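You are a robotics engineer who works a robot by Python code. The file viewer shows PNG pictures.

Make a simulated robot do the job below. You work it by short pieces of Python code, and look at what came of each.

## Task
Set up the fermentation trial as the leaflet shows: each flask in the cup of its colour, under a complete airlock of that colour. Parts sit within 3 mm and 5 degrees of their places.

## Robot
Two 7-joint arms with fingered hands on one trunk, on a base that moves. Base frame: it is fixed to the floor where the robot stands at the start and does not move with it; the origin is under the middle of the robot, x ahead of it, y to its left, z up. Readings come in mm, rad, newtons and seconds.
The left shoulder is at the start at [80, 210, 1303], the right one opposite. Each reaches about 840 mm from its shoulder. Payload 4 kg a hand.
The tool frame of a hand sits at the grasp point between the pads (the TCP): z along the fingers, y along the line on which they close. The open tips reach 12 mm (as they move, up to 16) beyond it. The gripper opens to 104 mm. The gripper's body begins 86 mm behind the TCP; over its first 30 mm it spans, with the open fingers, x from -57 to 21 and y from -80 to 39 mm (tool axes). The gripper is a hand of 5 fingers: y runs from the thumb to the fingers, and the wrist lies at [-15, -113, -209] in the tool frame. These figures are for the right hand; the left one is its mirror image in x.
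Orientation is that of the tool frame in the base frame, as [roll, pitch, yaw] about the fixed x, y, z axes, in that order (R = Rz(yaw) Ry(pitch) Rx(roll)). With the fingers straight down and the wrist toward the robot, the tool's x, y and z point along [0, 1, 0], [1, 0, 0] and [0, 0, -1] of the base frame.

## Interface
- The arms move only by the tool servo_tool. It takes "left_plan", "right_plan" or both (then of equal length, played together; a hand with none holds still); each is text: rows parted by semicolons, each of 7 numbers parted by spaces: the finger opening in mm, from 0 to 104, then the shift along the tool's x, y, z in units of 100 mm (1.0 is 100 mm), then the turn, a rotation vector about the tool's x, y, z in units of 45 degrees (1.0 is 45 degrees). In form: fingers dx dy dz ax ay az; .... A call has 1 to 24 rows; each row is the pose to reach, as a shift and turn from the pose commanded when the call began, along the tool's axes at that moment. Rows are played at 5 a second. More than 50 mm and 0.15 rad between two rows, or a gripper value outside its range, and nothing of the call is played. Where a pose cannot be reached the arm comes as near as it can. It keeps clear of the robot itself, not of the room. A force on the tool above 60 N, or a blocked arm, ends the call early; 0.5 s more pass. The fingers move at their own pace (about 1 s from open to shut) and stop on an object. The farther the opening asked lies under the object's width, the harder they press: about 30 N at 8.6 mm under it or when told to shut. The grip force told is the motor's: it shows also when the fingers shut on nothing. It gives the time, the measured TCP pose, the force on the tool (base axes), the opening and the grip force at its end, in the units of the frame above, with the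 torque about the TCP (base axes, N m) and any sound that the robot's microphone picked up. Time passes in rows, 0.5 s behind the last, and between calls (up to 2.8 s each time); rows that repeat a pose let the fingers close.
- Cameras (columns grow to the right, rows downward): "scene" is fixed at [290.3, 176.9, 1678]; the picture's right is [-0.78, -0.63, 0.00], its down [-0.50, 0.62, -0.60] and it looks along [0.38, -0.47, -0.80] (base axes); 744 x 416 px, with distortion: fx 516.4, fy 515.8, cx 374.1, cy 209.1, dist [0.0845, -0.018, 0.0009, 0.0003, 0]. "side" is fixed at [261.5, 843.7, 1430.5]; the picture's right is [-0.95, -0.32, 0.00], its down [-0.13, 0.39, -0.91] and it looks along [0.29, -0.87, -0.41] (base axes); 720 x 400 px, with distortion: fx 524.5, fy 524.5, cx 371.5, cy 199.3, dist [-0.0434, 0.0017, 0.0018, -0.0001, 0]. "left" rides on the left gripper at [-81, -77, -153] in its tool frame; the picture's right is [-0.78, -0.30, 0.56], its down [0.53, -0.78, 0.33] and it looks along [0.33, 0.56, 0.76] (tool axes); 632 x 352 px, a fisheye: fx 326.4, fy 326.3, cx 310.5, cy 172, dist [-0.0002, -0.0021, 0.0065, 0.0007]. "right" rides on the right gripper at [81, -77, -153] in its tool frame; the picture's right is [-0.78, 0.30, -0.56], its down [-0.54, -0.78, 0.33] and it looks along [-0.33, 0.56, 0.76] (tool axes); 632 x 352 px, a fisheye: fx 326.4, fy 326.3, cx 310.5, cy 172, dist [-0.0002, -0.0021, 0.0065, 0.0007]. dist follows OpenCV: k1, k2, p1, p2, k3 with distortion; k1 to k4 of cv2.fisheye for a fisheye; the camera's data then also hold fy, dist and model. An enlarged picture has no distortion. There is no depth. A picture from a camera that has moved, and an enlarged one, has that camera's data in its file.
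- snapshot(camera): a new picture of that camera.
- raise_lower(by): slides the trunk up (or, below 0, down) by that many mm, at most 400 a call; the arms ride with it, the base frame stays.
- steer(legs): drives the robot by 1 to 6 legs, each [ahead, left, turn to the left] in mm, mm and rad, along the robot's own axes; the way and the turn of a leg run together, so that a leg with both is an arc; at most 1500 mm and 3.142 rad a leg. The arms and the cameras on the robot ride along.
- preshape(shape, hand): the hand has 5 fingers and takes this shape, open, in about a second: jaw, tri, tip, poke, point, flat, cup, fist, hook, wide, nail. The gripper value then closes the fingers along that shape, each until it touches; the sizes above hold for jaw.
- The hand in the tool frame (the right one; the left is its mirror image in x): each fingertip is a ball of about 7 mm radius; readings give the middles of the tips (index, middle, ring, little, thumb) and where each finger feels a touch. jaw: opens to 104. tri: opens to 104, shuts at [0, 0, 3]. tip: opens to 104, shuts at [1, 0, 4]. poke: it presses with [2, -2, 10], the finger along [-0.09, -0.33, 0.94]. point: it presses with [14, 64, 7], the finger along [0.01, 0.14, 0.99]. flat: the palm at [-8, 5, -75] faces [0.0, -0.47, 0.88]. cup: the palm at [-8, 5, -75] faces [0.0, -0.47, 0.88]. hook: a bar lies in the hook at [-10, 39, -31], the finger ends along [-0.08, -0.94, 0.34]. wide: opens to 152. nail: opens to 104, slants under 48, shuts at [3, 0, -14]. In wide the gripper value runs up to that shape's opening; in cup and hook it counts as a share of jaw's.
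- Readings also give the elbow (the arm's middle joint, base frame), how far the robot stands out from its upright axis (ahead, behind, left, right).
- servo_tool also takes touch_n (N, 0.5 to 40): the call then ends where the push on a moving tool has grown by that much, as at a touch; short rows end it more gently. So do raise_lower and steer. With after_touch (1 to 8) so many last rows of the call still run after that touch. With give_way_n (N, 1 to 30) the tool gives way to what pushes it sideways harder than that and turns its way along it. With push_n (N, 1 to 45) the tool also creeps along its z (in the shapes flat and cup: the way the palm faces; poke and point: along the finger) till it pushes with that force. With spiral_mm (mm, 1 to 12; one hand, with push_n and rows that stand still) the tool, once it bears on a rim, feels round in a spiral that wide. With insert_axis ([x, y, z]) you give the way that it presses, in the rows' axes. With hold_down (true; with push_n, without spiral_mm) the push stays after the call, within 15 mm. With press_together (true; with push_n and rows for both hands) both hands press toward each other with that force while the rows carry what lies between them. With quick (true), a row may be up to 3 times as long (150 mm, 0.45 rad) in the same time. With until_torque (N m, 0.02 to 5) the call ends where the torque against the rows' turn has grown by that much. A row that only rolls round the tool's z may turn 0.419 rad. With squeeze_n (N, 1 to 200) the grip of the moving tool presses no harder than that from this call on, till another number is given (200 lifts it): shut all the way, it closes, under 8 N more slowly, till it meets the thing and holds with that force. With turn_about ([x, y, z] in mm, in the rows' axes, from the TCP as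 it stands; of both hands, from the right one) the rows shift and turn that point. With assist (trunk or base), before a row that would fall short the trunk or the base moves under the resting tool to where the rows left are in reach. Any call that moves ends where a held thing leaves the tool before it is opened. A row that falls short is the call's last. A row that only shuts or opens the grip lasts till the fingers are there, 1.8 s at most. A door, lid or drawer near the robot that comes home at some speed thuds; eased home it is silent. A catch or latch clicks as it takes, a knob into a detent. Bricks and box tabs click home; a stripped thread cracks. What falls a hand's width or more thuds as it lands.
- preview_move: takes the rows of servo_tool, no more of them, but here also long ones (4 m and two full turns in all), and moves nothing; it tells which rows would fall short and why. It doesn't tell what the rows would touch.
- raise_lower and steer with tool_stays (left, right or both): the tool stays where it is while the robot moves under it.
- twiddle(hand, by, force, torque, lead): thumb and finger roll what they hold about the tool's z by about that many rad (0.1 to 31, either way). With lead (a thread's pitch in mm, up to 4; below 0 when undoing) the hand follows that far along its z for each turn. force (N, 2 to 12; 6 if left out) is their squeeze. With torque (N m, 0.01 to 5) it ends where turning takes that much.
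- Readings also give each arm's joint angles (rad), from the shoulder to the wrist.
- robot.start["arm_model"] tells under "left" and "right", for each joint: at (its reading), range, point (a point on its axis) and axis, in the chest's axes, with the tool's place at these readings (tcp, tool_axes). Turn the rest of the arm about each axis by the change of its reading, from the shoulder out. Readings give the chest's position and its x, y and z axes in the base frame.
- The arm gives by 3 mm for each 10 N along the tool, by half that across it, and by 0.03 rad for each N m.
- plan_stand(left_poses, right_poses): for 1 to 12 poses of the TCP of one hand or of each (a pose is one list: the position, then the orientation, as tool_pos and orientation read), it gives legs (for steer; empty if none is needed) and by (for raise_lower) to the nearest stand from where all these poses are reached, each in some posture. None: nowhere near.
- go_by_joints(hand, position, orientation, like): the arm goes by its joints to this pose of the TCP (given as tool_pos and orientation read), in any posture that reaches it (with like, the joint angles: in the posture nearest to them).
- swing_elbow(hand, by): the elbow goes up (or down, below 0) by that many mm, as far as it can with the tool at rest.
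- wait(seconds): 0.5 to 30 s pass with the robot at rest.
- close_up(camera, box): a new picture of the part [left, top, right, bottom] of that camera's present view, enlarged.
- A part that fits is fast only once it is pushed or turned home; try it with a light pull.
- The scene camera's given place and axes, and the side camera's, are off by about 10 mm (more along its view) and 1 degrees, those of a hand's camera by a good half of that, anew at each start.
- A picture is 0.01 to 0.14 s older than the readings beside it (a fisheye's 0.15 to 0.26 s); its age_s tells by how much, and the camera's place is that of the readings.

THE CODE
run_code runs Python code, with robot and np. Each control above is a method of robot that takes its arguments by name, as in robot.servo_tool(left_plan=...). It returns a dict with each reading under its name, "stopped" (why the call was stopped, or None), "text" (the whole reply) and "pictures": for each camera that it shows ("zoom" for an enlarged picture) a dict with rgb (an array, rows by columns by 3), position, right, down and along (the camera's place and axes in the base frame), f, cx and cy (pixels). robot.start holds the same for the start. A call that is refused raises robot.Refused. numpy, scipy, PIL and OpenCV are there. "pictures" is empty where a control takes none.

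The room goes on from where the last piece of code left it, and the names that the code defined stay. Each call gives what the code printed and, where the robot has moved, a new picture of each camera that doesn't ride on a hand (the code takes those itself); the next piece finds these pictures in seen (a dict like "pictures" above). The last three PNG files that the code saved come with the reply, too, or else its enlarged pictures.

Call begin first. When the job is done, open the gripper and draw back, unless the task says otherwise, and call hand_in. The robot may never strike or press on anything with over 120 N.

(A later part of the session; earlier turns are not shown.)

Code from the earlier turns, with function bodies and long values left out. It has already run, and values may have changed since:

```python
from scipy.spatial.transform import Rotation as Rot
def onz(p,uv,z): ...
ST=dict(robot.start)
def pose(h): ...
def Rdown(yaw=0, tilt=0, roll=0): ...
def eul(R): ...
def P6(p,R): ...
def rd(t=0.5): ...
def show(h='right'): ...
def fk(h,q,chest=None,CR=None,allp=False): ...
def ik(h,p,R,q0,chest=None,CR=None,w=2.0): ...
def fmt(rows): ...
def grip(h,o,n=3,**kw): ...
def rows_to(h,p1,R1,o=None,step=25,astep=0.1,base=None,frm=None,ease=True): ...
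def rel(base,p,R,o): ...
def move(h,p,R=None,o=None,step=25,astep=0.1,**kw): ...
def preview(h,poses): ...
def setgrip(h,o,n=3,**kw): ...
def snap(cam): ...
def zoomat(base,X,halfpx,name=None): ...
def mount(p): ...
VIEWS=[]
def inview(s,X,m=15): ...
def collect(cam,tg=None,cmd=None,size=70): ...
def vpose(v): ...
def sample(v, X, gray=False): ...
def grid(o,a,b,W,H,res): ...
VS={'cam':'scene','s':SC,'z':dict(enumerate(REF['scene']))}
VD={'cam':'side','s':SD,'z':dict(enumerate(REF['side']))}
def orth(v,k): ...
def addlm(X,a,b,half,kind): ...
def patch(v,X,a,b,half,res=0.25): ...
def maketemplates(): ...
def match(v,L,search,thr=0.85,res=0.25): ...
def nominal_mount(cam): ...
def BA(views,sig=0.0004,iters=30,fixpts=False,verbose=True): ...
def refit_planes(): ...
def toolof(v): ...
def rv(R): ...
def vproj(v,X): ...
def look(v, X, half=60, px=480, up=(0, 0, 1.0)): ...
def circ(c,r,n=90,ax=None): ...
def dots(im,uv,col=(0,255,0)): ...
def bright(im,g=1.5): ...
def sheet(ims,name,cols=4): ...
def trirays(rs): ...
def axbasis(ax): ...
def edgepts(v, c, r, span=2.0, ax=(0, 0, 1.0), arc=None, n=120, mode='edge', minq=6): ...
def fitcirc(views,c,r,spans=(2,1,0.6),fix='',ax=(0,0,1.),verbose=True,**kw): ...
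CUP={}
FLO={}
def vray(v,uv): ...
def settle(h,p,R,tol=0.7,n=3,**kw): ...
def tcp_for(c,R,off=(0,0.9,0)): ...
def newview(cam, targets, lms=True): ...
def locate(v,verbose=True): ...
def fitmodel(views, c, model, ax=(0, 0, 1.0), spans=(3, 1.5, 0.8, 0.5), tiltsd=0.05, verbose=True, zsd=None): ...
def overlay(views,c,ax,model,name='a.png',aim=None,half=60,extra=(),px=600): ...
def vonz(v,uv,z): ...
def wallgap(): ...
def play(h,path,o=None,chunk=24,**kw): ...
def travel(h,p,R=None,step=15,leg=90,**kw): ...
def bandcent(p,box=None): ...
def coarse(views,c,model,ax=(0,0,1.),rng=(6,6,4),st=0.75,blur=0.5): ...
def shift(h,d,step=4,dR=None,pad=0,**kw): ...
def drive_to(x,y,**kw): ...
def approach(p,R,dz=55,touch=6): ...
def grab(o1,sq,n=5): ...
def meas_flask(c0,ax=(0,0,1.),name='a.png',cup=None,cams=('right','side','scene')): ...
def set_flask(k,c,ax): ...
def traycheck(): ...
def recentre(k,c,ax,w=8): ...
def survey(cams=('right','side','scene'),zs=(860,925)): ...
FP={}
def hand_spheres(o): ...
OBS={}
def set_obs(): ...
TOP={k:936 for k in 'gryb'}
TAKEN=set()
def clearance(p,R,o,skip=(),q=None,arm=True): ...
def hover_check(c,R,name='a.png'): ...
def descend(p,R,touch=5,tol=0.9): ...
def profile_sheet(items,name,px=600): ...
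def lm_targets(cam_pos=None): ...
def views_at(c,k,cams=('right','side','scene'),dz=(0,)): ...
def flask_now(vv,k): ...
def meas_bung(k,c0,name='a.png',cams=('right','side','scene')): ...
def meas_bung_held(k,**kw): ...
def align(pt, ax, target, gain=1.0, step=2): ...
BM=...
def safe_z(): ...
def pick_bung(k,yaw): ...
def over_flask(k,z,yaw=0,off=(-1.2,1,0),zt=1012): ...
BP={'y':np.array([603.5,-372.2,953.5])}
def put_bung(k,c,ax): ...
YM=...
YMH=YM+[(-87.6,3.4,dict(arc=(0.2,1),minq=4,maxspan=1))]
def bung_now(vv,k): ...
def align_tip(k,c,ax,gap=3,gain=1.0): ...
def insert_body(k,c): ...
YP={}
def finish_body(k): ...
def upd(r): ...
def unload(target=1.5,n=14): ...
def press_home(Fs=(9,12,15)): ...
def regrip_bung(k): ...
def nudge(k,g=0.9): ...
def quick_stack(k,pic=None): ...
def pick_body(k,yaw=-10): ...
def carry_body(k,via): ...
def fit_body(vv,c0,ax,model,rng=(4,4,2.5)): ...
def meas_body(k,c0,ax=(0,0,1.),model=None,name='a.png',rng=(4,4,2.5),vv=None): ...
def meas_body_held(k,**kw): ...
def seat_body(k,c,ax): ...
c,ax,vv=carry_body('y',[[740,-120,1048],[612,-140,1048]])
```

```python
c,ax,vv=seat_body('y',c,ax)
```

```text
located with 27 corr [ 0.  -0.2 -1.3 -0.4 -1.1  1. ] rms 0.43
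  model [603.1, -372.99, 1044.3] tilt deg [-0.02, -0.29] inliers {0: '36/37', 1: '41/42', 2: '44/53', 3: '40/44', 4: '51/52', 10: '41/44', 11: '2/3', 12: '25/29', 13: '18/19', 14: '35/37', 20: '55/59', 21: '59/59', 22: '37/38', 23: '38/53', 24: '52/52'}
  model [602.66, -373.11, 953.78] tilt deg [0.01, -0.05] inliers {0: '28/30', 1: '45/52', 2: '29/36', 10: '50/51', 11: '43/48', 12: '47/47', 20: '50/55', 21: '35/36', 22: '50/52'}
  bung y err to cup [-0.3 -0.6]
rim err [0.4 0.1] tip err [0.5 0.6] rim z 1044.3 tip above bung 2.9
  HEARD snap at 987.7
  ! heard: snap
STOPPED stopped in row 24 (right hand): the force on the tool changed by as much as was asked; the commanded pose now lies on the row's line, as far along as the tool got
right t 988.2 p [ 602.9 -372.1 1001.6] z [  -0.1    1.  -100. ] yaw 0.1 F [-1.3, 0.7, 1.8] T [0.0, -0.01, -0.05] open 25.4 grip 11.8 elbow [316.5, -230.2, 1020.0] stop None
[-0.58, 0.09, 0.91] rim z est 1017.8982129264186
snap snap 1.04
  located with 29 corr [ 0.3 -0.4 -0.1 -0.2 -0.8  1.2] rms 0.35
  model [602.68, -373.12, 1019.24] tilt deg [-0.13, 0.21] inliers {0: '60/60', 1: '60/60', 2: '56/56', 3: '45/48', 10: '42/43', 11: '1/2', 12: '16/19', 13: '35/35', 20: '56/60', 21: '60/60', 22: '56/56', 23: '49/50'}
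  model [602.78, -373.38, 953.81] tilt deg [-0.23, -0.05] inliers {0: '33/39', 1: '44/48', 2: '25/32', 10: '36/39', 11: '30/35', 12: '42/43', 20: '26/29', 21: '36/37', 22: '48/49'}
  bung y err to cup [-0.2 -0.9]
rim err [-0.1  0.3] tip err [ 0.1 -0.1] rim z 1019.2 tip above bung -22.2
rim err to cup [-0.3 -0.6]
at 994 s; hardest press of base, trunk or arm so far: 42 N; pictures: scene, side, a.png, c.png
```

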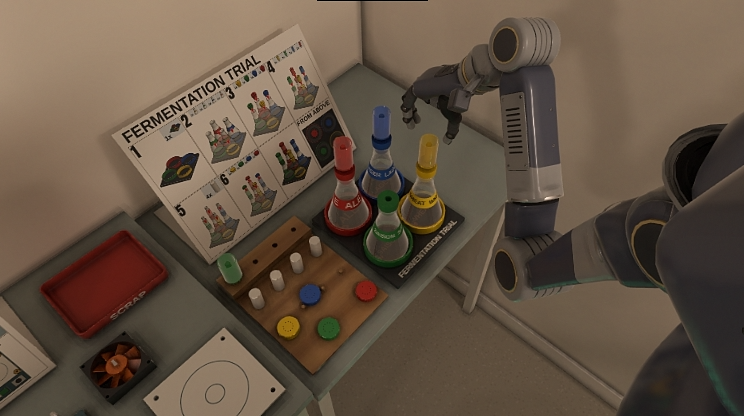

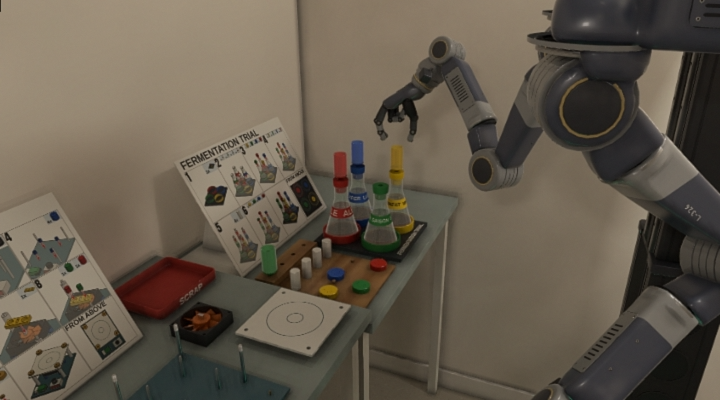

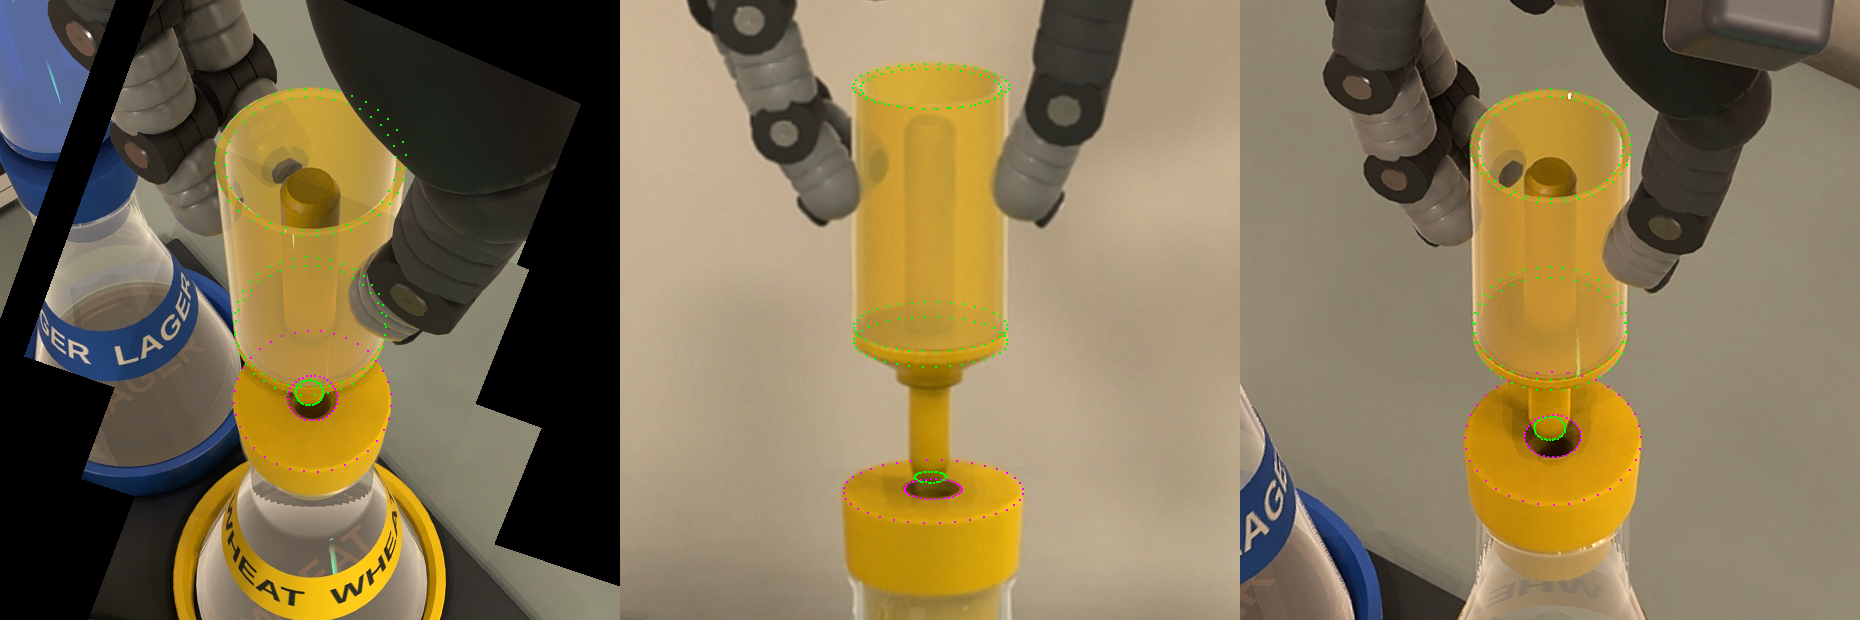

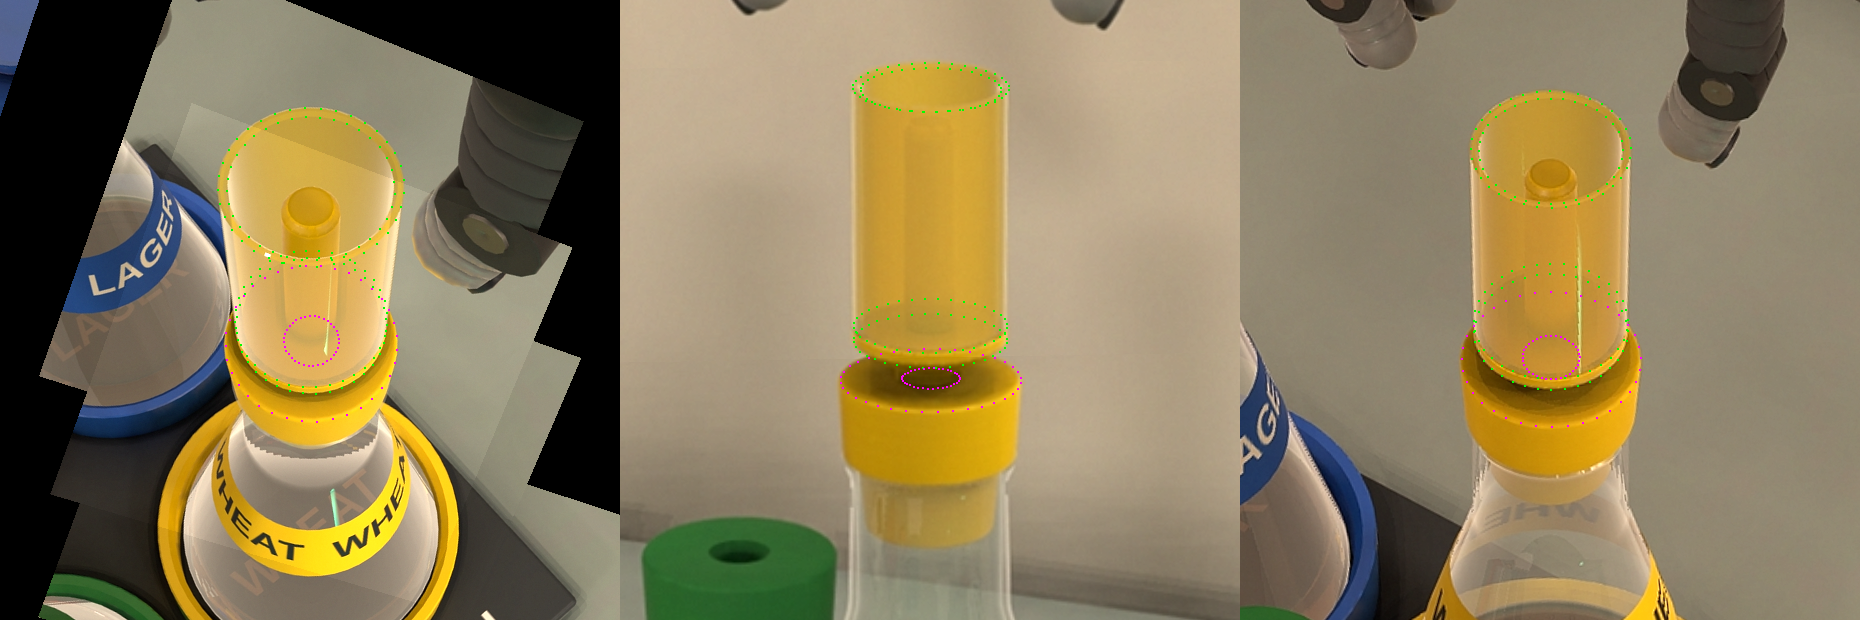

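```python
pick_body('g'); c,ax,vv=carry_body('g',[[740,-70,1048],[615,-140,1048]])
```

```text
([(22.7, 'flo0', 'hand24'), (48.9, 'flo1', 'hand24'), (58.9, 'leaflet', 'hand3')], 'ik 0 q [-0.32, 0.76, -0.09, 0.73, -0.33, -0.95, 0.7] elbow [400.0, -135.0, 1072.0]')
right t 1009.9 p [792.  -26.2 855.3] z [   0.3   -0.3 -100. ] yaw -10.0 F [0.6, 0.0, -0.2] T [0.0, 0.02, -0.01] open 49.3 grip 0.1 elbow [399.2, -137.6, 1067.5] stop None
  err [-1.5  1.7 -1.2]
grab open 25.1 grip 12.4 touch [[7.1, 15.4, 4.0], [-6.1, 15.4, 3.3], None, None, [-0.6, -15.3, 2.5]] tips [[9.1, 20.2, 3.7], [-9.3, 19.1, 3.1], [0.5, -20.4, 2.5]] F [0.0, -0.4, -0.2]
right t 1018.0 p [792.1 -27.3 946.4] z [   0.5   -0.1 -100. ] yaw -10.0 F [-0.1, 0.9, -0.4] T [-0.01, 0.0, 0.0] open 24.4 grip 11.5 elbow [406.4, -136.7, 1076.7] stop None
right t 1028.6 p [ 611.5 -267.8 1030. ] z [  -0.2    0.5 -100. ] yaw 0.0 F [0.5, -0.6, 0.0] T [-0.05, 0.0, 0.01] open 23.7 grip 12.3 elbow [309.7, -207.8, 1016.2] stop None
  located with 38 corr [-0.  -0.4 -0.6  0.5 -0.5  0.5] rms 0.45
  model [610.94, -268.87, 1047.8] tilt deg [-1.01, -1.31] inliers {0: '36/36', 1: '40/40', 2: '50/54', 3: '52/55', 4: '48/52', 10: '49/56', 11: '0/1', 12: '31/39', 13: '41/43', 14: '52/52', 20: '40/44', 21: '40/44', 22: '35/39', 23: '50/56', 24: '52/52'}
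  model [612.54, -268.28, 953.73] tilt deg [-0.04, 0.03] inliers {0: '27/28', 1: '37/44', 2: '20/29', 10: '53/53', 11: '52/53', 12: '50/50', 20: '41/45', 21: '39/41', 22: '49/50'}
  bung g err to cup [1.9 0.5]
rim err [-1.6 -0.6] tip err [-0.1  1.4] rim z 1047.8 tip above bung 6.5
at 1029 s; hardest press of base, trunk or arm so far: 42 N; pictures: scene, side, b.png, a.png
```

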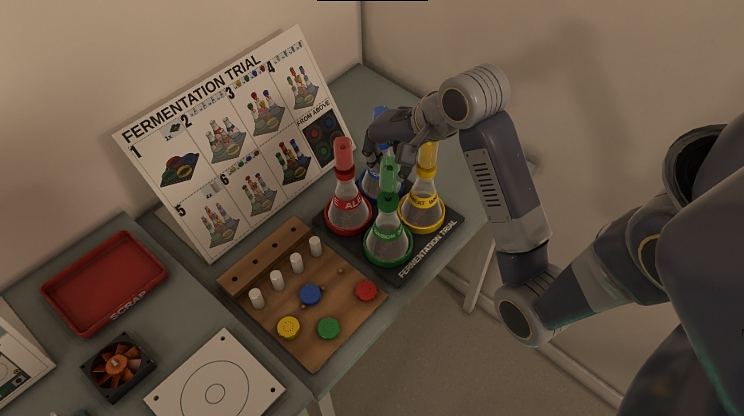

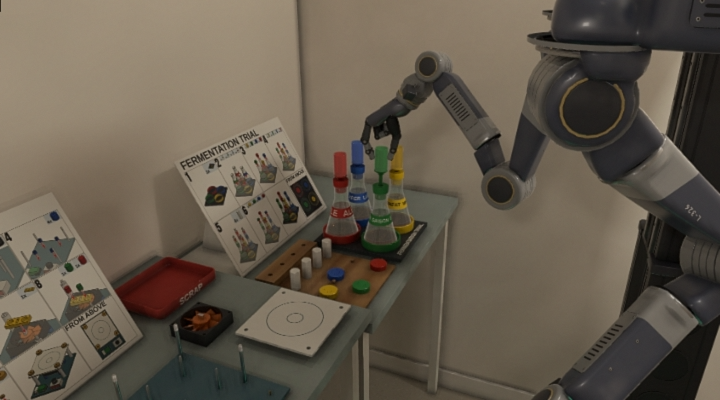

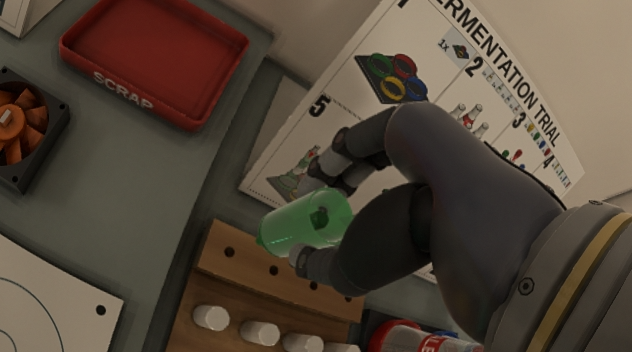

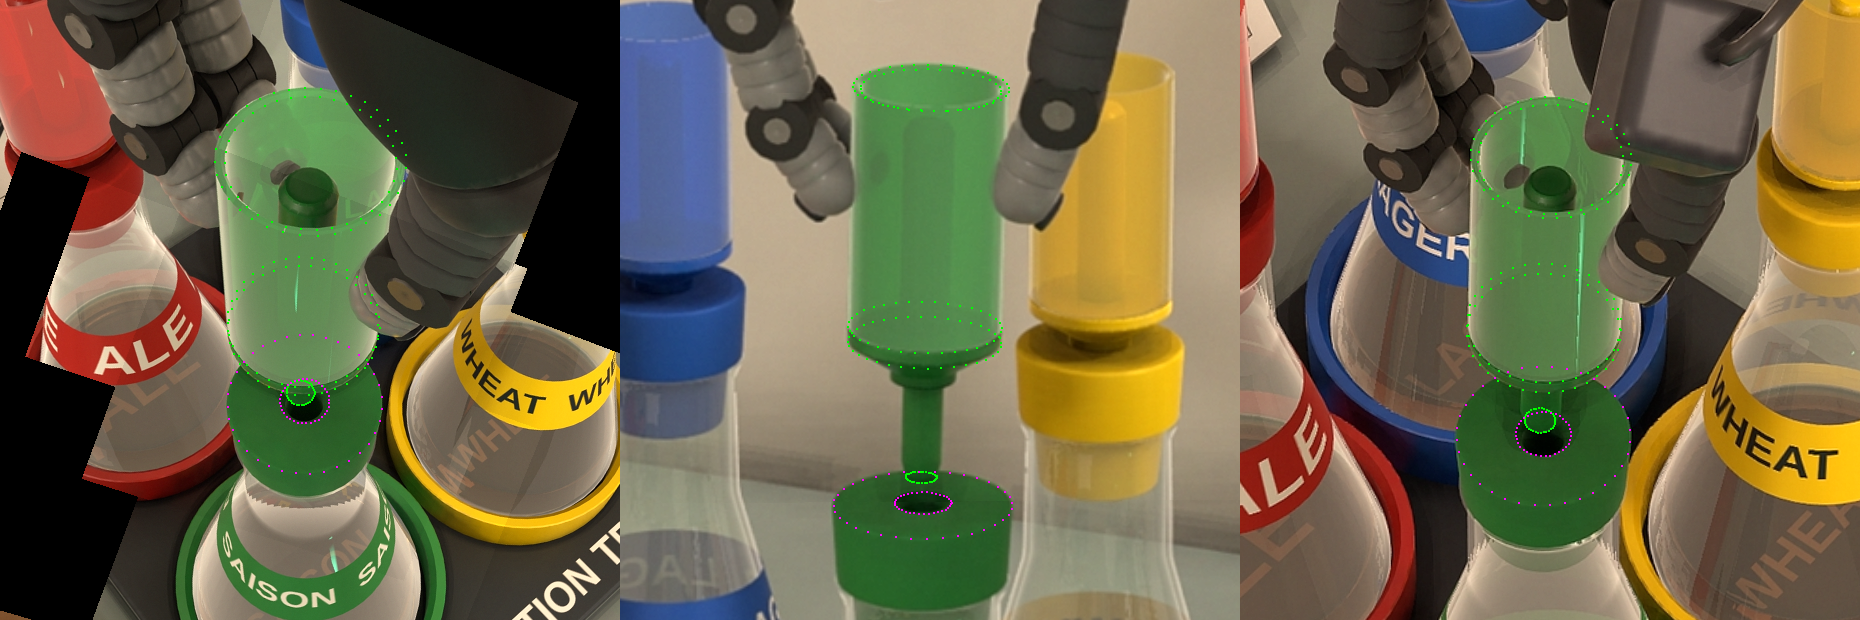

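```python
k='g'
for i in range(3):
    align_tip(k,c,ax); c,ax,vv=meas_body_held(k)
    e=np.linalg.norm((c-ax*87.6)[:2]-BP[k][:2]); t=np.degrees(np.arccos(ax[2]))
    if e<0.9 and t<1.0: break
else: raise RuntimeError('not aligned')
ST['heard']=None
est=insert_body(k,c); assert est<1021
ok=ST['heard'] or press_home((5,8,11)); print('snap',ok,unload(1.0))
vv=quick_stack(k,'b.png')
e=FP[k][:2]-CUP[k][:2]
shift('right',[-e[0],-e[1],0],step=0.4); rd(1); vv=quick_stack(k,'c.png')
```

```text
located with 37 corr [-0.3 -0.3  0.2 -0.3  0.2 -0.1] rms 0.45
  model [612.78, -268.35, 1044.55] tilt deg [0.26, 0.02] inliers {0: '36/36', 1: '39/40', 2: '51/53', 3: '55/55', 4: '51/52', 10: '45/47', 11: '1/2', 12: '26/29', 13: '41/43', 14: '25/30', 20: '31/35', 21: '37/37', 22: '29/51', 23: '57/57', 24: '53/53'}
  model [612.51, -268.35, 953.67] tilt deg [-0.14, -0.06] inliers {0: '25/29', 1: '37/46', 2: '19/27', 10: '52/55', 11: '48/52', 12: '53/53', 20: '39/42', 21: '40/40', 22: '48/48'}
  bung g err to cup [1.9 0.4]
rim err [ 0.3 -0. ] tip err [-0.1 -0. ] rim z 1044.5 tip above bung 3.3
right t 1035.8 p [ 611.2 -268.2 1000.7] z [  -2.   -2. -100.] yaw -0.1 F [0.6, -1.1, 1.6] T [0.04, -0.04, 0.02] open 23.0 grip 11.9 elbow [288.8, -203.1, 1014.1] stop None
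[0.52, 0.1, 2.79] rim z est 1018.8481096041237
  HEARD snap at 1038.0
  push 5 [-0.2, -1.1, 5.0] None snap
snap True 0.0
   g flask z 795.6 bung z 953.65 flask err [1.9 0.4] bung err [1.9 0.4]
   g flask z 795.6 bung z 953.67 flask err [-0.4 -0.5] bung err [-0.3 -0.4]
at 1043 s; hardest press of base, trunk or arm so far: 42 N; pictures: scene, side, a.png, b.png, c.png
```

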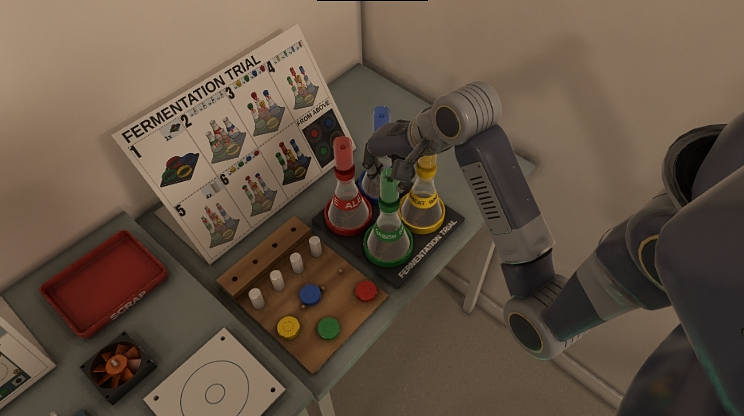

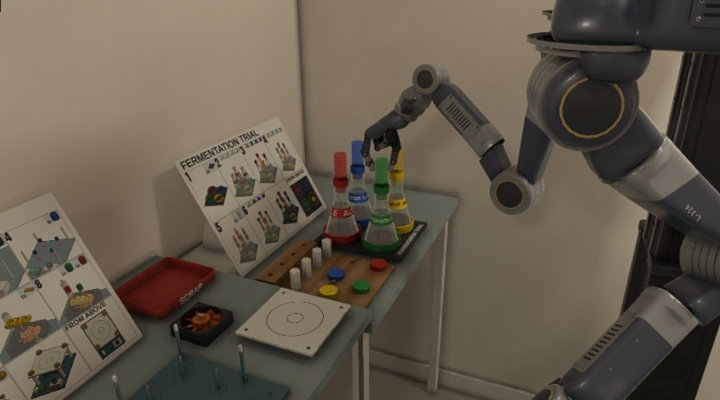

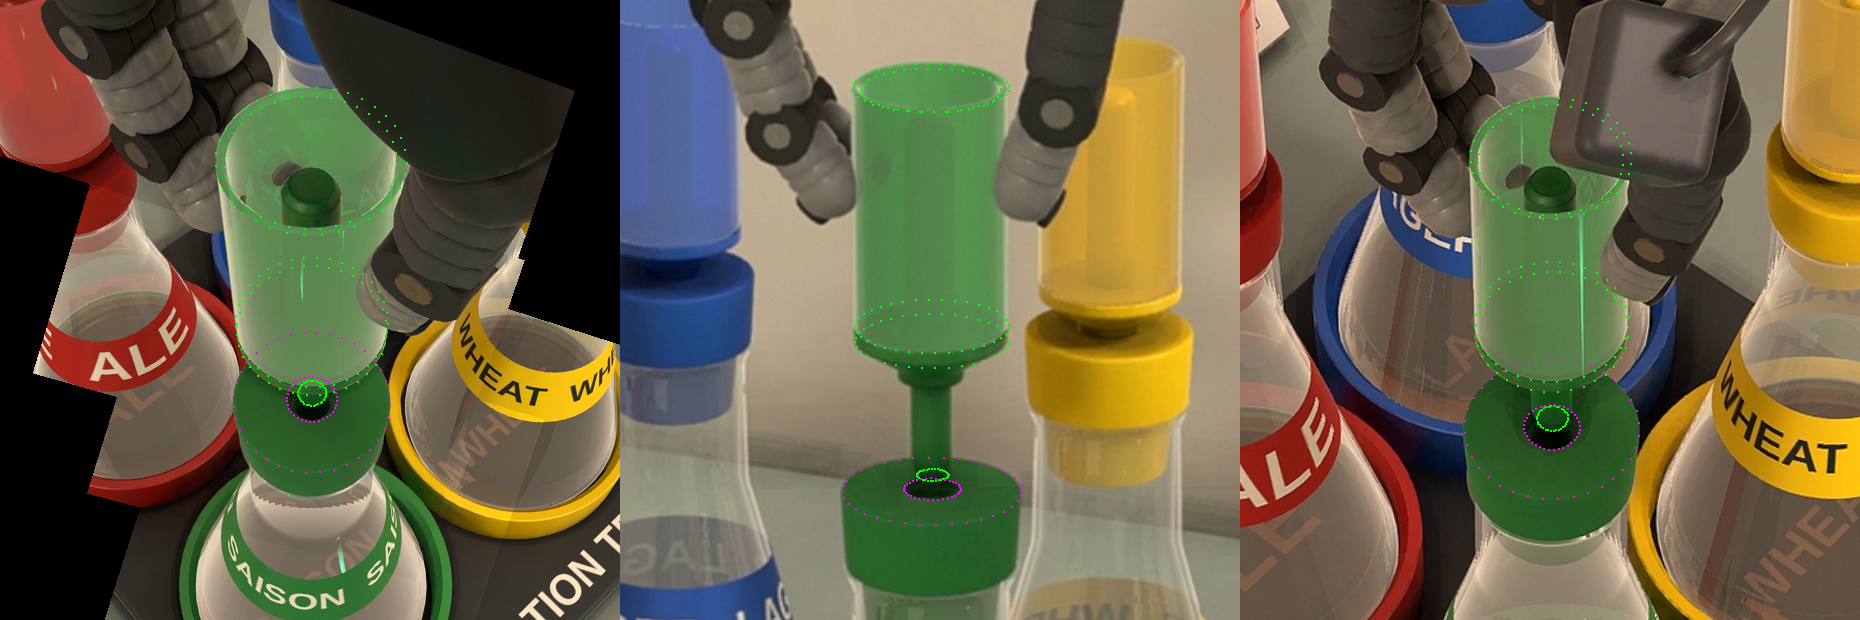

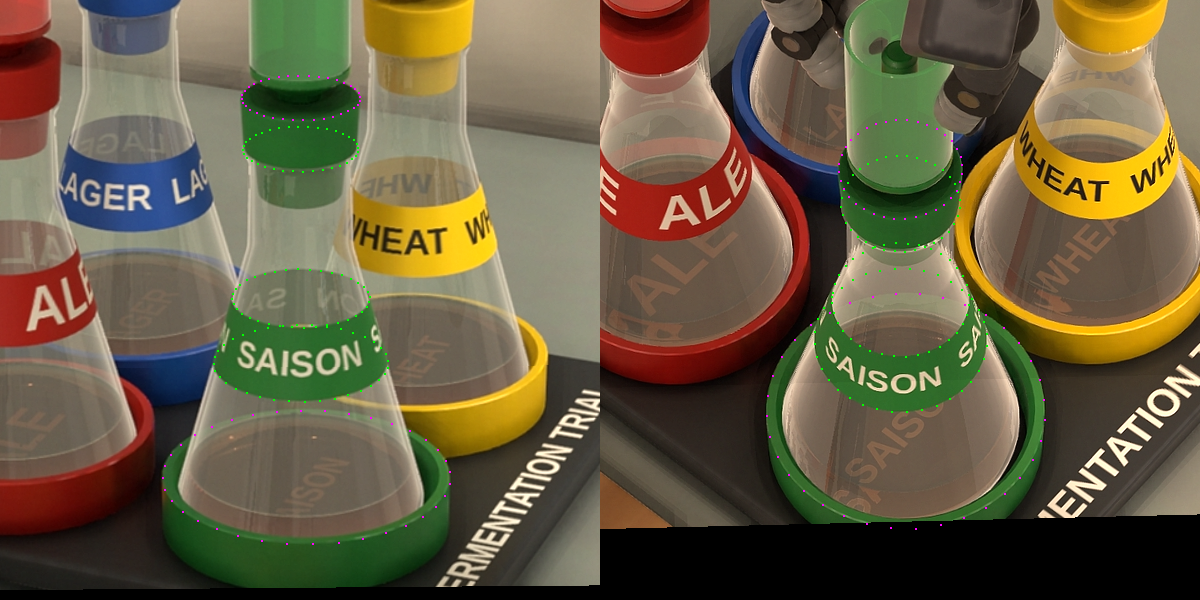

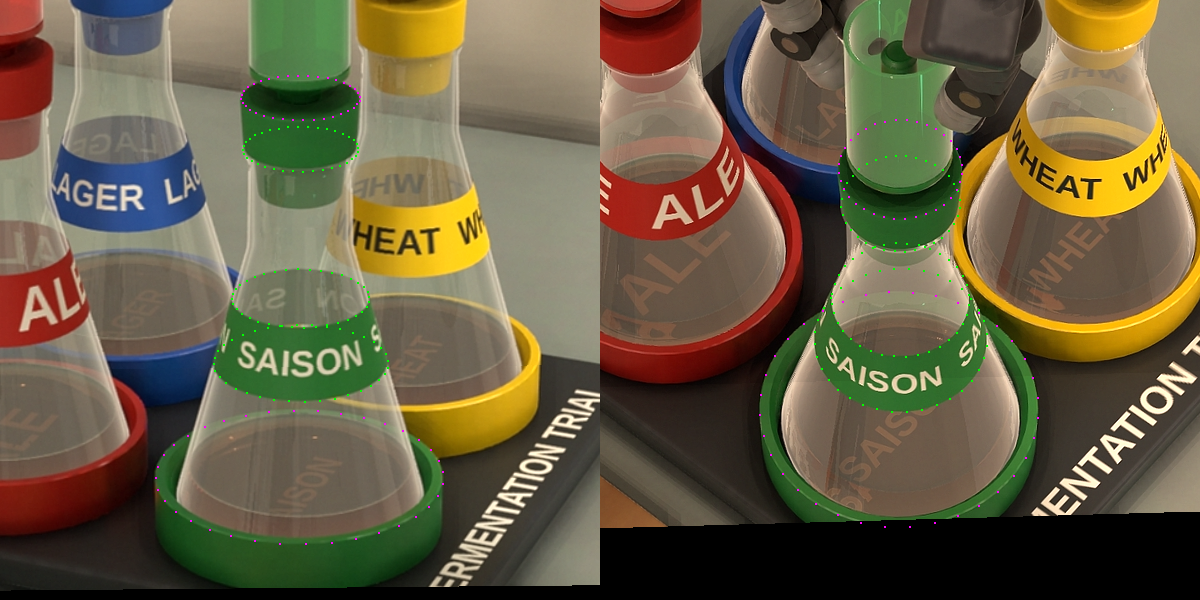

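```python
setgrip('right',52,1); shift('right',[0,0,45],step=7); rd(1.5)
c,ax,vv=meas_body(k,BP[k]+[0,0,65.2],model=YM,name='c.png',rng=(3,3,1.2)); YP[k]=(c,ax); TOP[k]=1020; set_obs(); print('rim err to cup',c[:2]-CUP[k][:2])
for i in range(4):
    for yaw in(0,-15,-30): print(i,yaw,*clearance(np.r_[FLO[i][:2],831],Rdown(yaw),38,skip=('flo%d'%i,)))
```

```text
located with 43 corr [-1.   0.6  0.3  0.7 -1.3  0.8] rms 0.49
  model [610.05, -268.92, 1019.16] tilt deg [-0.08, 0.19] inliers {0: '52/55', 1: '60/60', 2: '47/51', 3: '56/56', 10: '47/50', 11: '1/2', 12: '25/25', 13: '48/51', 20: '52/58', 21: '56/59', 22: '56/56', 23: '55/56'}
  model [610.17, -269.17, 953.67] tilt deg [-0.1, -0.05] inliers {0: '29/35', 1: '39/46', 2: '17/27', 10: '36/36', 11: '47/53', 12: '50/51', 20: '26/28', 21: '37/37', 22: '48/49'}
  bung g err to cup [-0.5 -0.4]
rim err [-0.1  0.2] tip err [ 0. -0.] rim z 1019.2 tip above bung -22.1
rim err to cup [-0.6 -0.1]
0 0 [(32.5, 'flo1', 'hand12'), (35.2, 'capy', 'hand24'), (57.0, 'flo2', 'hand44')] ik 0 q [-0.32, 0.5, -0.09, 1.03, -0.24, -0.95, 0.49] elbow [338.0, -155.0, 1031.0]
0 -15 [(25.4, 'flo1', 'hand12'), (36.0, 'capy', 'hand24'), (51.2, 'flo2', 'hand45')] ik 0 q [-0.36, 0.55, -0.13, 0.97, -0.41, -1.06, 0.87] elbow [348.0, -146.0, 1037.0]
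0 -30 [(18.2, 'flo1', 'hand12'), (38.7, 'capy', 'hand24'), (49.1, 'flo2', 'hand45')] ik 0 q [-0.41, 0.62, -0.17, 0.86, -0.5, -1.19, 1.2] elbow [365.0, -133.0, 1048.0]
1 0 [(27.1, 'capb', 'hand24'), (28.6, 'flo0', 'hand0'), (32.4, 'flo2', 'hand12')] ik 0 q [-0.22, 0.44, -0.06, 1.13, -0.18, -0.94, 0.34] elbow [323.0, -170.0, 1023.0]
1 -15 [(25.4, 'flo2', 'hand12'), (30.0, 'capb', 'hand24'), (33.8, 'flo0', 'hand24')] ik 0 q [-0.27, 0.47, -0.09, 1.09, -0.37, -1.04, 0.73] elbow [330.0, -163.0, 1026.0]
1 -30 [(18.2, 'flo2', 'hand12'), (27.2, 'flo0', 'hand25'), (34.3, 'capb', 'hand24')] ik 0 q [-0.31, 0.53, -0.13, 1.0, -0.49, -1.17, 1.07] elbow [346.0, -154.0, 1034.0]
2 0 [(27.9, 'Fg', 'hand69'), (28.6, 'flo1', 'hand0'), (29.0, 'capb', 'hand24')] ik 0 q [-0.13, 0.39, -0.02, 1.19, -0.1, -0.94, 0.18] elbow [312.0, -181.0, 1018.0]
2 -15 [(25.3, 'flo3', 'hand12'), (26.7, 'capb', 'hand24'), (33.8, 'flo1', 'hand24')] ik 0 q [-0.18, 0.41, -0.05, 1.16, -0.32, -1.01, 0.58] elbow [316.0, -176.0, 1020.0]
2 -30 [(18.2, 'flo3', 'hand12'), (26.2, 'capb', 'hand24'), (27.1, 'flo1', 'hand25')] ik 0 q [-0.22, 0.46, -0.09, 1.1, -0.47, -1.13, 0.94] elbow [329.0, -169.0, 1025.0]
3 0 [(-16.3, 'Fg', 'hand69'), (16.3, 'Fr', 'hand44'), (28.6, 'flo2', 'hand0')] ik 0 q [-0.03, 0.37, 0.02, 1.22, -0.01, -0.94, 0.0] elbow [305.0, -190.0, 1016.0]
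3 -15 [(11.0, 'Fr', 'hand45'), (11.7, 'Fg', 'hand69'), (33.8, 'flo2', 'hand24')] ik 0 q [-0.09, 0.37, -0.0, 1.21, -0.25, -0.98, 0.42] elbow [306.0, -185.0, 1016.0]
3 -30 [(10.3, 'Fr', 'hand45'), (27.1, 'flo2', 'hand25'), (42.9, 'Fg', 'hand69')] ik 0 q [-0.14, 0.41, -0.04, 1.16, -0.43, -1.09, 0.8] elbow [317.0, -180.0, 1020.0]
at 1048 s; hardest press of base, trunk or arm so far: 42 N; pictures: scene, side, c.png
```

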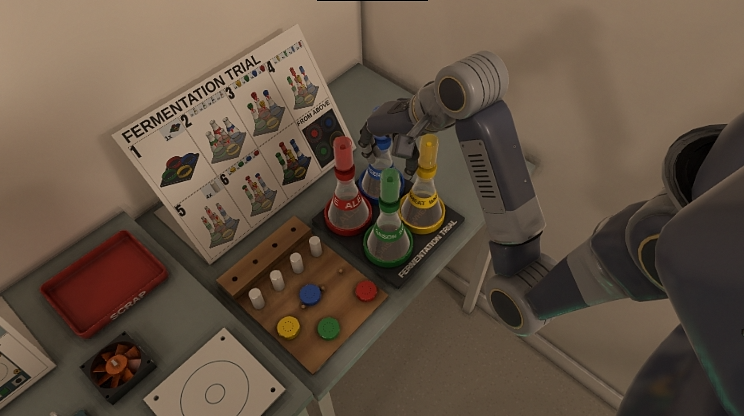

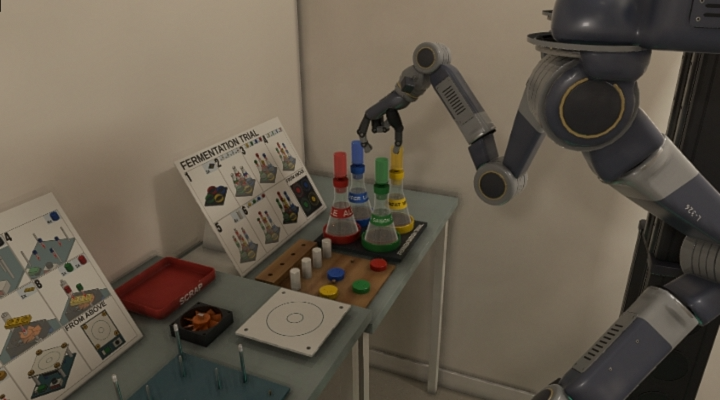

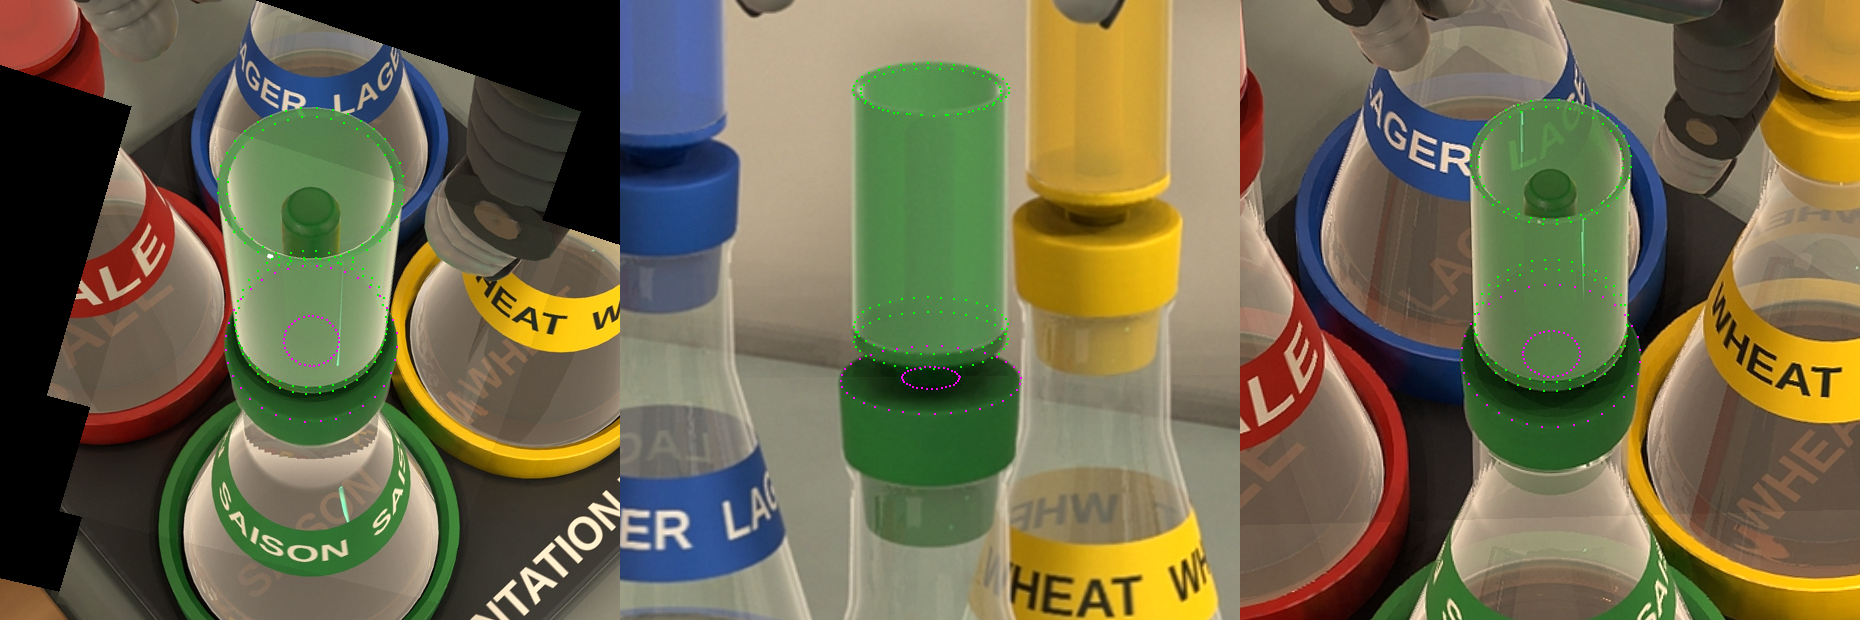

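```python
def checkpath(wps,o,skip=(),lim=8,held=None):
    p0,R0=pose('right'); worst=(999,); q=np.array(ST['right_joint angles'])
    for p1,R1 in wps:
        p1=np.array(p1,float); a=rv(R0.T@R1); n=max(1,int(np.ceil(max(np.linalg.norm(p1-p0)/25,np.linalg.norm(a)/0.2))))
        for i in range(1,n+1):
            p=p0+(p1-p0)*i/n; R=R0@Rot.from_rotvec(a*i/n).as_matrix(); q,e=ik('right',p,R,q,w=0.5)
            cl=clearance(p,R,o,skip,q)[0][0]
            if held:
                P=p+R@np.array([0,0,held[0]])
                for nm,cs in OBS.items():
                    if nm in skip: continue
                    d=min(np.hypot(max(np.hypot(P[0]-x,P[1]-y)-rr-held[1],0),max(P[2]-z1,0)) for x,y,z0,z1,rr in cs)
                    if d<cl[0]: cl=(round(float(d),1),nm,'held')
            if cl[0]<worst[0]: worst=cl+(p.round().tolist(),)
            if e>2: print('ik err',e,p)
        p0,R0=p1,R1
    print('path clearance',worst)
    assert worst[0]>=lim
def follow(wps,o,skip=(),step=22,lim=8,held=None):
    checkpath(wps,o,skip,lim,held)
    for p,R in wps: travel('right',p,R,step=step,leg=130)
def pick_float(i,yaw=-10,roll=0,pre=None):
    R=Rdown(yaw,0,roll); pg=np.r_[FLO[i][:2],827.3]-R@np.array([-0.5,0.9,3.5])
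    p=pose('right')[0]; zt=1065; y1=max(pg[1],-110)
    follow([([p[0],p[1],max(zt,p[2])],pose('right')[1]),([690,y1,zt],Rdown(-10))],50)
    setgrip('right',38,1)
    follow([([pg[0],y1,930],Rdown(max(yaw,-20)))]+([([pg[0],y1,900],R)] if yaw<-20 else [])+[(pg+[0,0,35],R)],38)
    print(clearance(pg,R,38,skip=('flo%d'%i,)))
    descend(pg,R,tol=0.6); settle('right',pg,R,tol=0.8,n=2); print(pose('right')[0]-pg)
    grab(28,5,n=8)
    r=shift('right',[0,0,10],step=2.5); shift('right',[0,0,50],step=10); rd(); show(); assert 10<ST['right_opening']<24
    TAKEN.add(('flo',i)); set_obs()
pick_float(0)
LMD=[(-0.5,10.5,dict(arc=(-1,0.0))),(-44,10.5,dict(arc=(0.1,1),minq=4))]
p,R=pose('right'); c0=p+R@np.array([-0.5,0.9,-2.2])
vv=[newview('right',[(c0-[0,0,20],35)]+lm_targets()),newview('side',[(c0-[0,0,20],30)]),newview('scene',[(c0-[0,0,20],30)])]
overlay(vv,c0,np.array([0,0,1.]),LMD,'a.png',aim=c0-[0,0,18],half=40,px=620)
```

```text
path clearance (35.5, 'Fg', 'hand0', [610.0, -270.0, 1065.0])
path clearance (26.0, 'flo0', 'hand12', [728.0, -23.0, 866.0])
([(27.8, 'flo1', 'hand12'), (34.8, 'capy', 'hand24'), (52.9, 'flo2', 'hand45')], 'ik 0 q [-0.33, 0.52, -0.15, 1.01, -0.35, -1.03, 0.76] elbow [345.0, -152.0, 1032.0]')
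right t 1062.0 p [728.1 -23.7 830.1] z [  -0.8   -0.5 -100. ] yaw -9.7 F [0.4, -0.1, -0.2] T [0.02, 0.0, 0.0] open 37.5 grip 0.0 elbow [341.8, -153.6, 1033.8] stop None
  err [-0.2 -0.3 -0.7]
[ 0.6 -0.4 -0.5]
grab open 14.2 grip 5.2 touch [[6.3, 9.4, 4.4], [-5.1, 7.7, 4.4], None, None, [1.3, -11.2, 3.5]] tips [[7.5, 14.8, 3.5], [-9.0, 11.4, 3.3], [0.1, -17.4, 3.2]] F [-0.8, -0.2, 0.5]
right t 1070.4 p [728.9 -22.1 889.4] z [  -0.   -1. -100.] yaw -10.2 F [0.3, -0.4, 0.4] T [0.02, -0.01, -0.01] open 14.3 grip 4.8 elbow [351.8, -147.9, 1038.5] stop None
  located with 25 corr [ 0.6 -0.6 -0.  -0.4  1.   1. ] rms 0.31
at 1070 s; hardest press of base, trunk or arm so far: 42 N; pictures: scene, side, a.png
```

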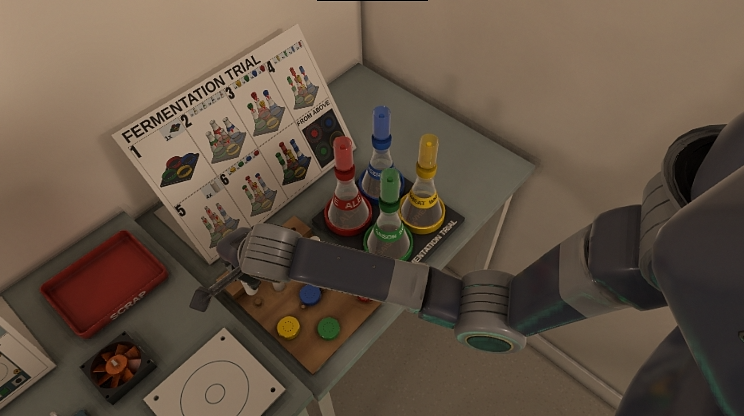

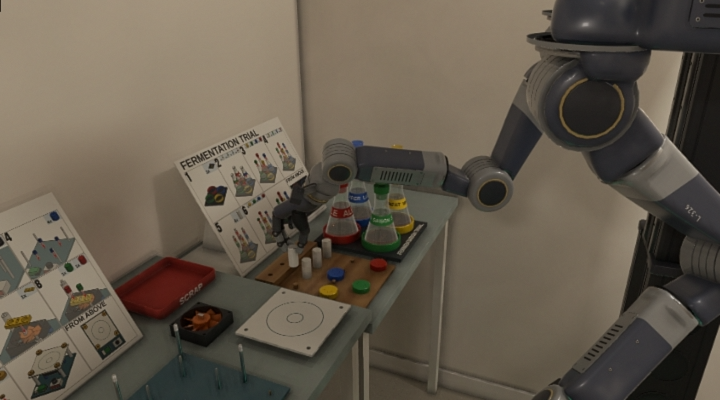

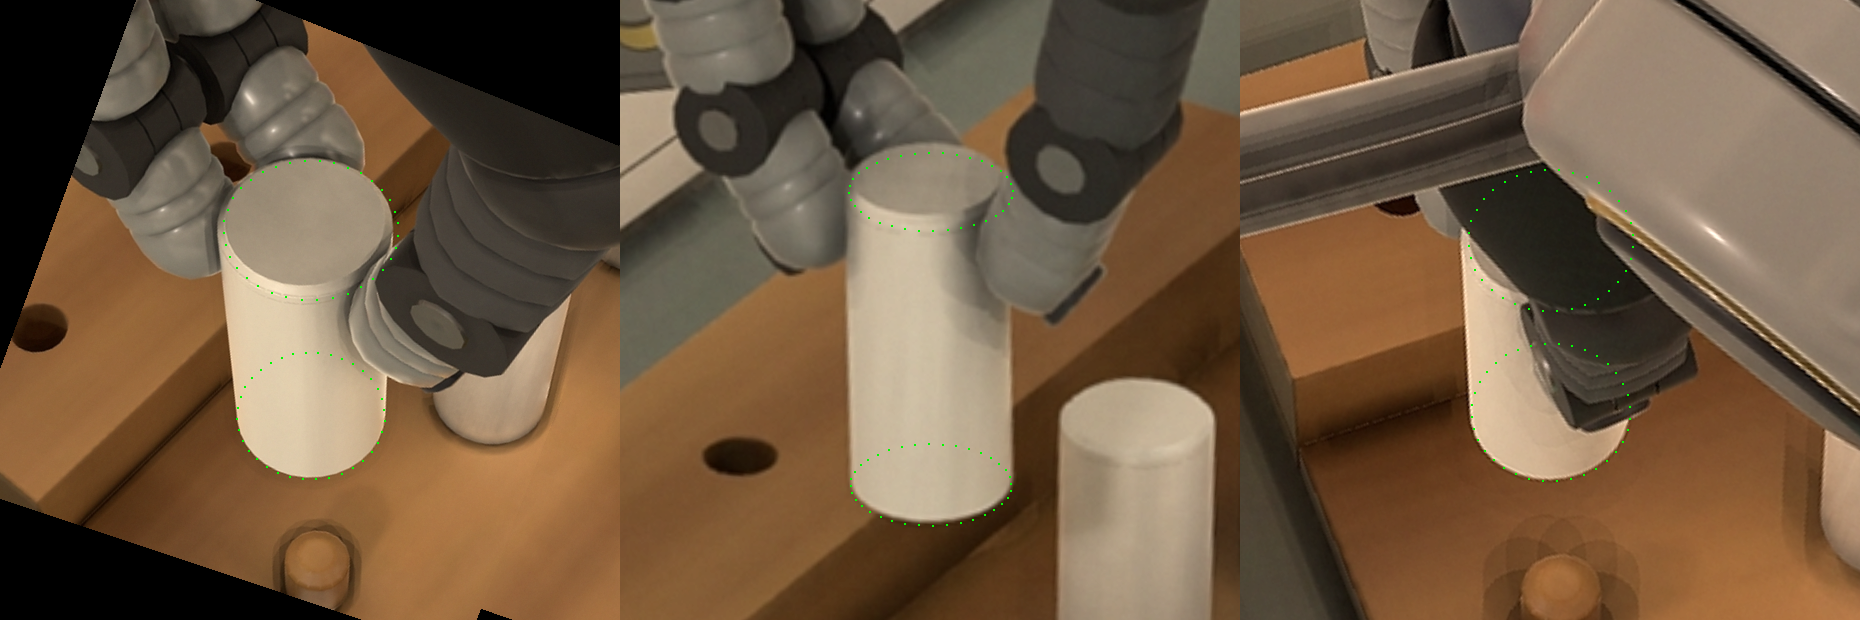

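```python
a=fitcirc(vv[:2],c0,10.5,spans=(1.5,0.8,0.5),arc=(-1,0),minq=4,fix='r'); b=fitcirc(vv,c0-[0,0,44],10.5,spans=(1.5,0.8,0.5),arc=(0.1,1),minq=4,fix='r'); print(a[2]-b[2])
for i in(1,2): fitcirc([VD,VS]+VIEWS[:5],np.r_[FLO[i][:2],789],10.5,spans=(1.2,0.6),arc=(0.2,1),minq=4,fix='xyr')
```

```text
fit [729.19, -21.29, 893.2, 10.5] views 2 n 106 inl 0.79
  fit [729.56, -22.56, 848.39, 10.5] views 3 n 169 inl 1.0
44.80604486695324
  fit [725.44, -73.87, 789.34, 10.5] views 7 n 325 inl 0.94
  fit [721.86, -123.69, 789.26, 10.5] views 7 n 355 inl 0.96
at 1070 s; hardest press of base, trunk or arm so far: 42 N; pictures: none, as the robot has not moved
```

```python
LMD=[(0,10.5,dict(arc=(-1,0.0),minq=4)),(-43.2,10.5,dict(arc=(0.1,1),minq=4))]
def body_now(vv,k,rng=(2.4,2.4,0)):
    c0=np.r_[YP[k][0][:2],1019.1]; M=[YM[2],YM[3],(-65.6,19.3,dict(arc=(-0.3,0.3))),(-82.7,18.55,dict(arc=(0.1,1),minq=3)),(0,16.4,dict(arc=(-1,1)))]
    c=coarse(vv,c0,M,rng=rng,st=0.4,blur=0.35); c,ax=fitmodel(vv,c,M,spans=(0.8,0.5),tiltsd=0.003,zsd=0.1); YP[k]=(c,ax); print('  body',k,'err to cup',c[:2]-CUP[k][:2]); return c
def stack_views(k,c0,cams=('right','side','scene')):
    vv=[]; b=YP[k][0]
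    for cam in cams:
        if cam=='right': vv.append(newview('right',[(c0-[0,0,15],35),(b-[0,0,20],40),(b-[0,0,70],40)]+lm_targets()))
        else: vv.append(newview(cam,[(c0-[0,0,15],30),(b-[0,0,55],30)]))
    return vv
def meas_float(k,name='a.png',vv=None):
    p,R=pose('right'); c0=p+R@np.array([-0.3,0.7,-2.5])
    if vv is None: vv=stack_views(k,c0)
    top=coarse(vv,c0,LMD[:1],rng=(3.2,3.2,2.4),st=0.4,blur=0.35); bot=coarse(vv,np.r_[c0[:2],top[2]],LMD[1:],rng=(4,4,0.8),st=0.4,blur=0.35)-[0,0,43.2]
    a=(top-bot)/np.linalg.norm(top-bot); c,ax=fitmodel(vv,top,LMD,a,spans=(0.8,0.6,0.5),tiltsd=0.1)
    b=body_now(vv,k)
    overlay(vv,c,ax,LMD,name,aim=c-[0,0,35],half=52,extra=[(b,16.4),(b-[0,0,8.5],5)],px=620)
    print('top err',c[:2]-b[:2],'bottom err',(c-ax*43.2)[:2]-b[:2],'top above rim',round(c[2]-b[2],1),'bottom above rim',round(c[2]-43.2-b[2],1))
    return c,ax,vv
def carry_float(k):
    R=Rdown(0); p=tcp_for(np.r_[YP[k][0][:2],1076],R,(-0.3,0.7,0)); p0=pose('right')[0]; y1=max(p0[1],-110)
    follow([([p0[0],y1,940],pose('right')[1]),([p0[0],y1,1000],Rdown(-10)),([700,y1,1076],Rdown(-5)),(p,R)],20,step=18,held=(42,10.5))
    move('right',p-[0,0,10],R,step=4); rd(1); show(); print(ST['right_joint angles'])
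    return meas_float(k)
YP['b']=(BP['b']+[0,0,65.2],np.array([0,0,1.]))
c,ax,vv=carry_float('b')
```

```text
path clearance (14.0, 'Fr', 'held', [708.0, -260.0, 1076.0])
right t 1083.7 p [ 711.6 -378.5 1066.5] z [   0.6   -0.1 -100. ] yaw -0.0 F [0.2, 0.1, -0.2] T [-0.04, -0.03, -0.02] open 12.7 grip 4.5 elbow [407.9, -262.7, 1080.5] stop None
[0.372, 0.805, 0.169, 1.424, 0.19, -1.644, -0.461]
  located with 34 corr [-0.6 -0.9  0.5 -0.6 -0.5  0.1] rms 0.43
  model [710.96, -376.8, 1070.3] tilt deg [-0.51, 0.14] inliers {0: '41/48', 1: '56/56', 10: '28/31', 11: '23/24', 20: '33/40', 21: '19/32'}
  model [712.07, -379.29, 1019.2] tilt deg [-0.12, 0.12] inliers {0: '47/51', 1: '56/56', 2: '23/24', 3: '45/46', 4: '81/86', 10: '13/17', 11: '45/48', 12: '13/20', 13: '52/52', 14: '40/48', 20: '55/55', 21: '56/56', 22: '18/21', 23: '53/53', 24: '82/90'}
  body b err to cup [-0.6  1.2]
top err [-1.1  2.5] bottom err [-0.7  2.4] top above rim 51.1 bottom above rim 7.9
at 1084 s; hardest press of base, trunk or arm so far: 42 N; pictures: scene, side, a.png
```

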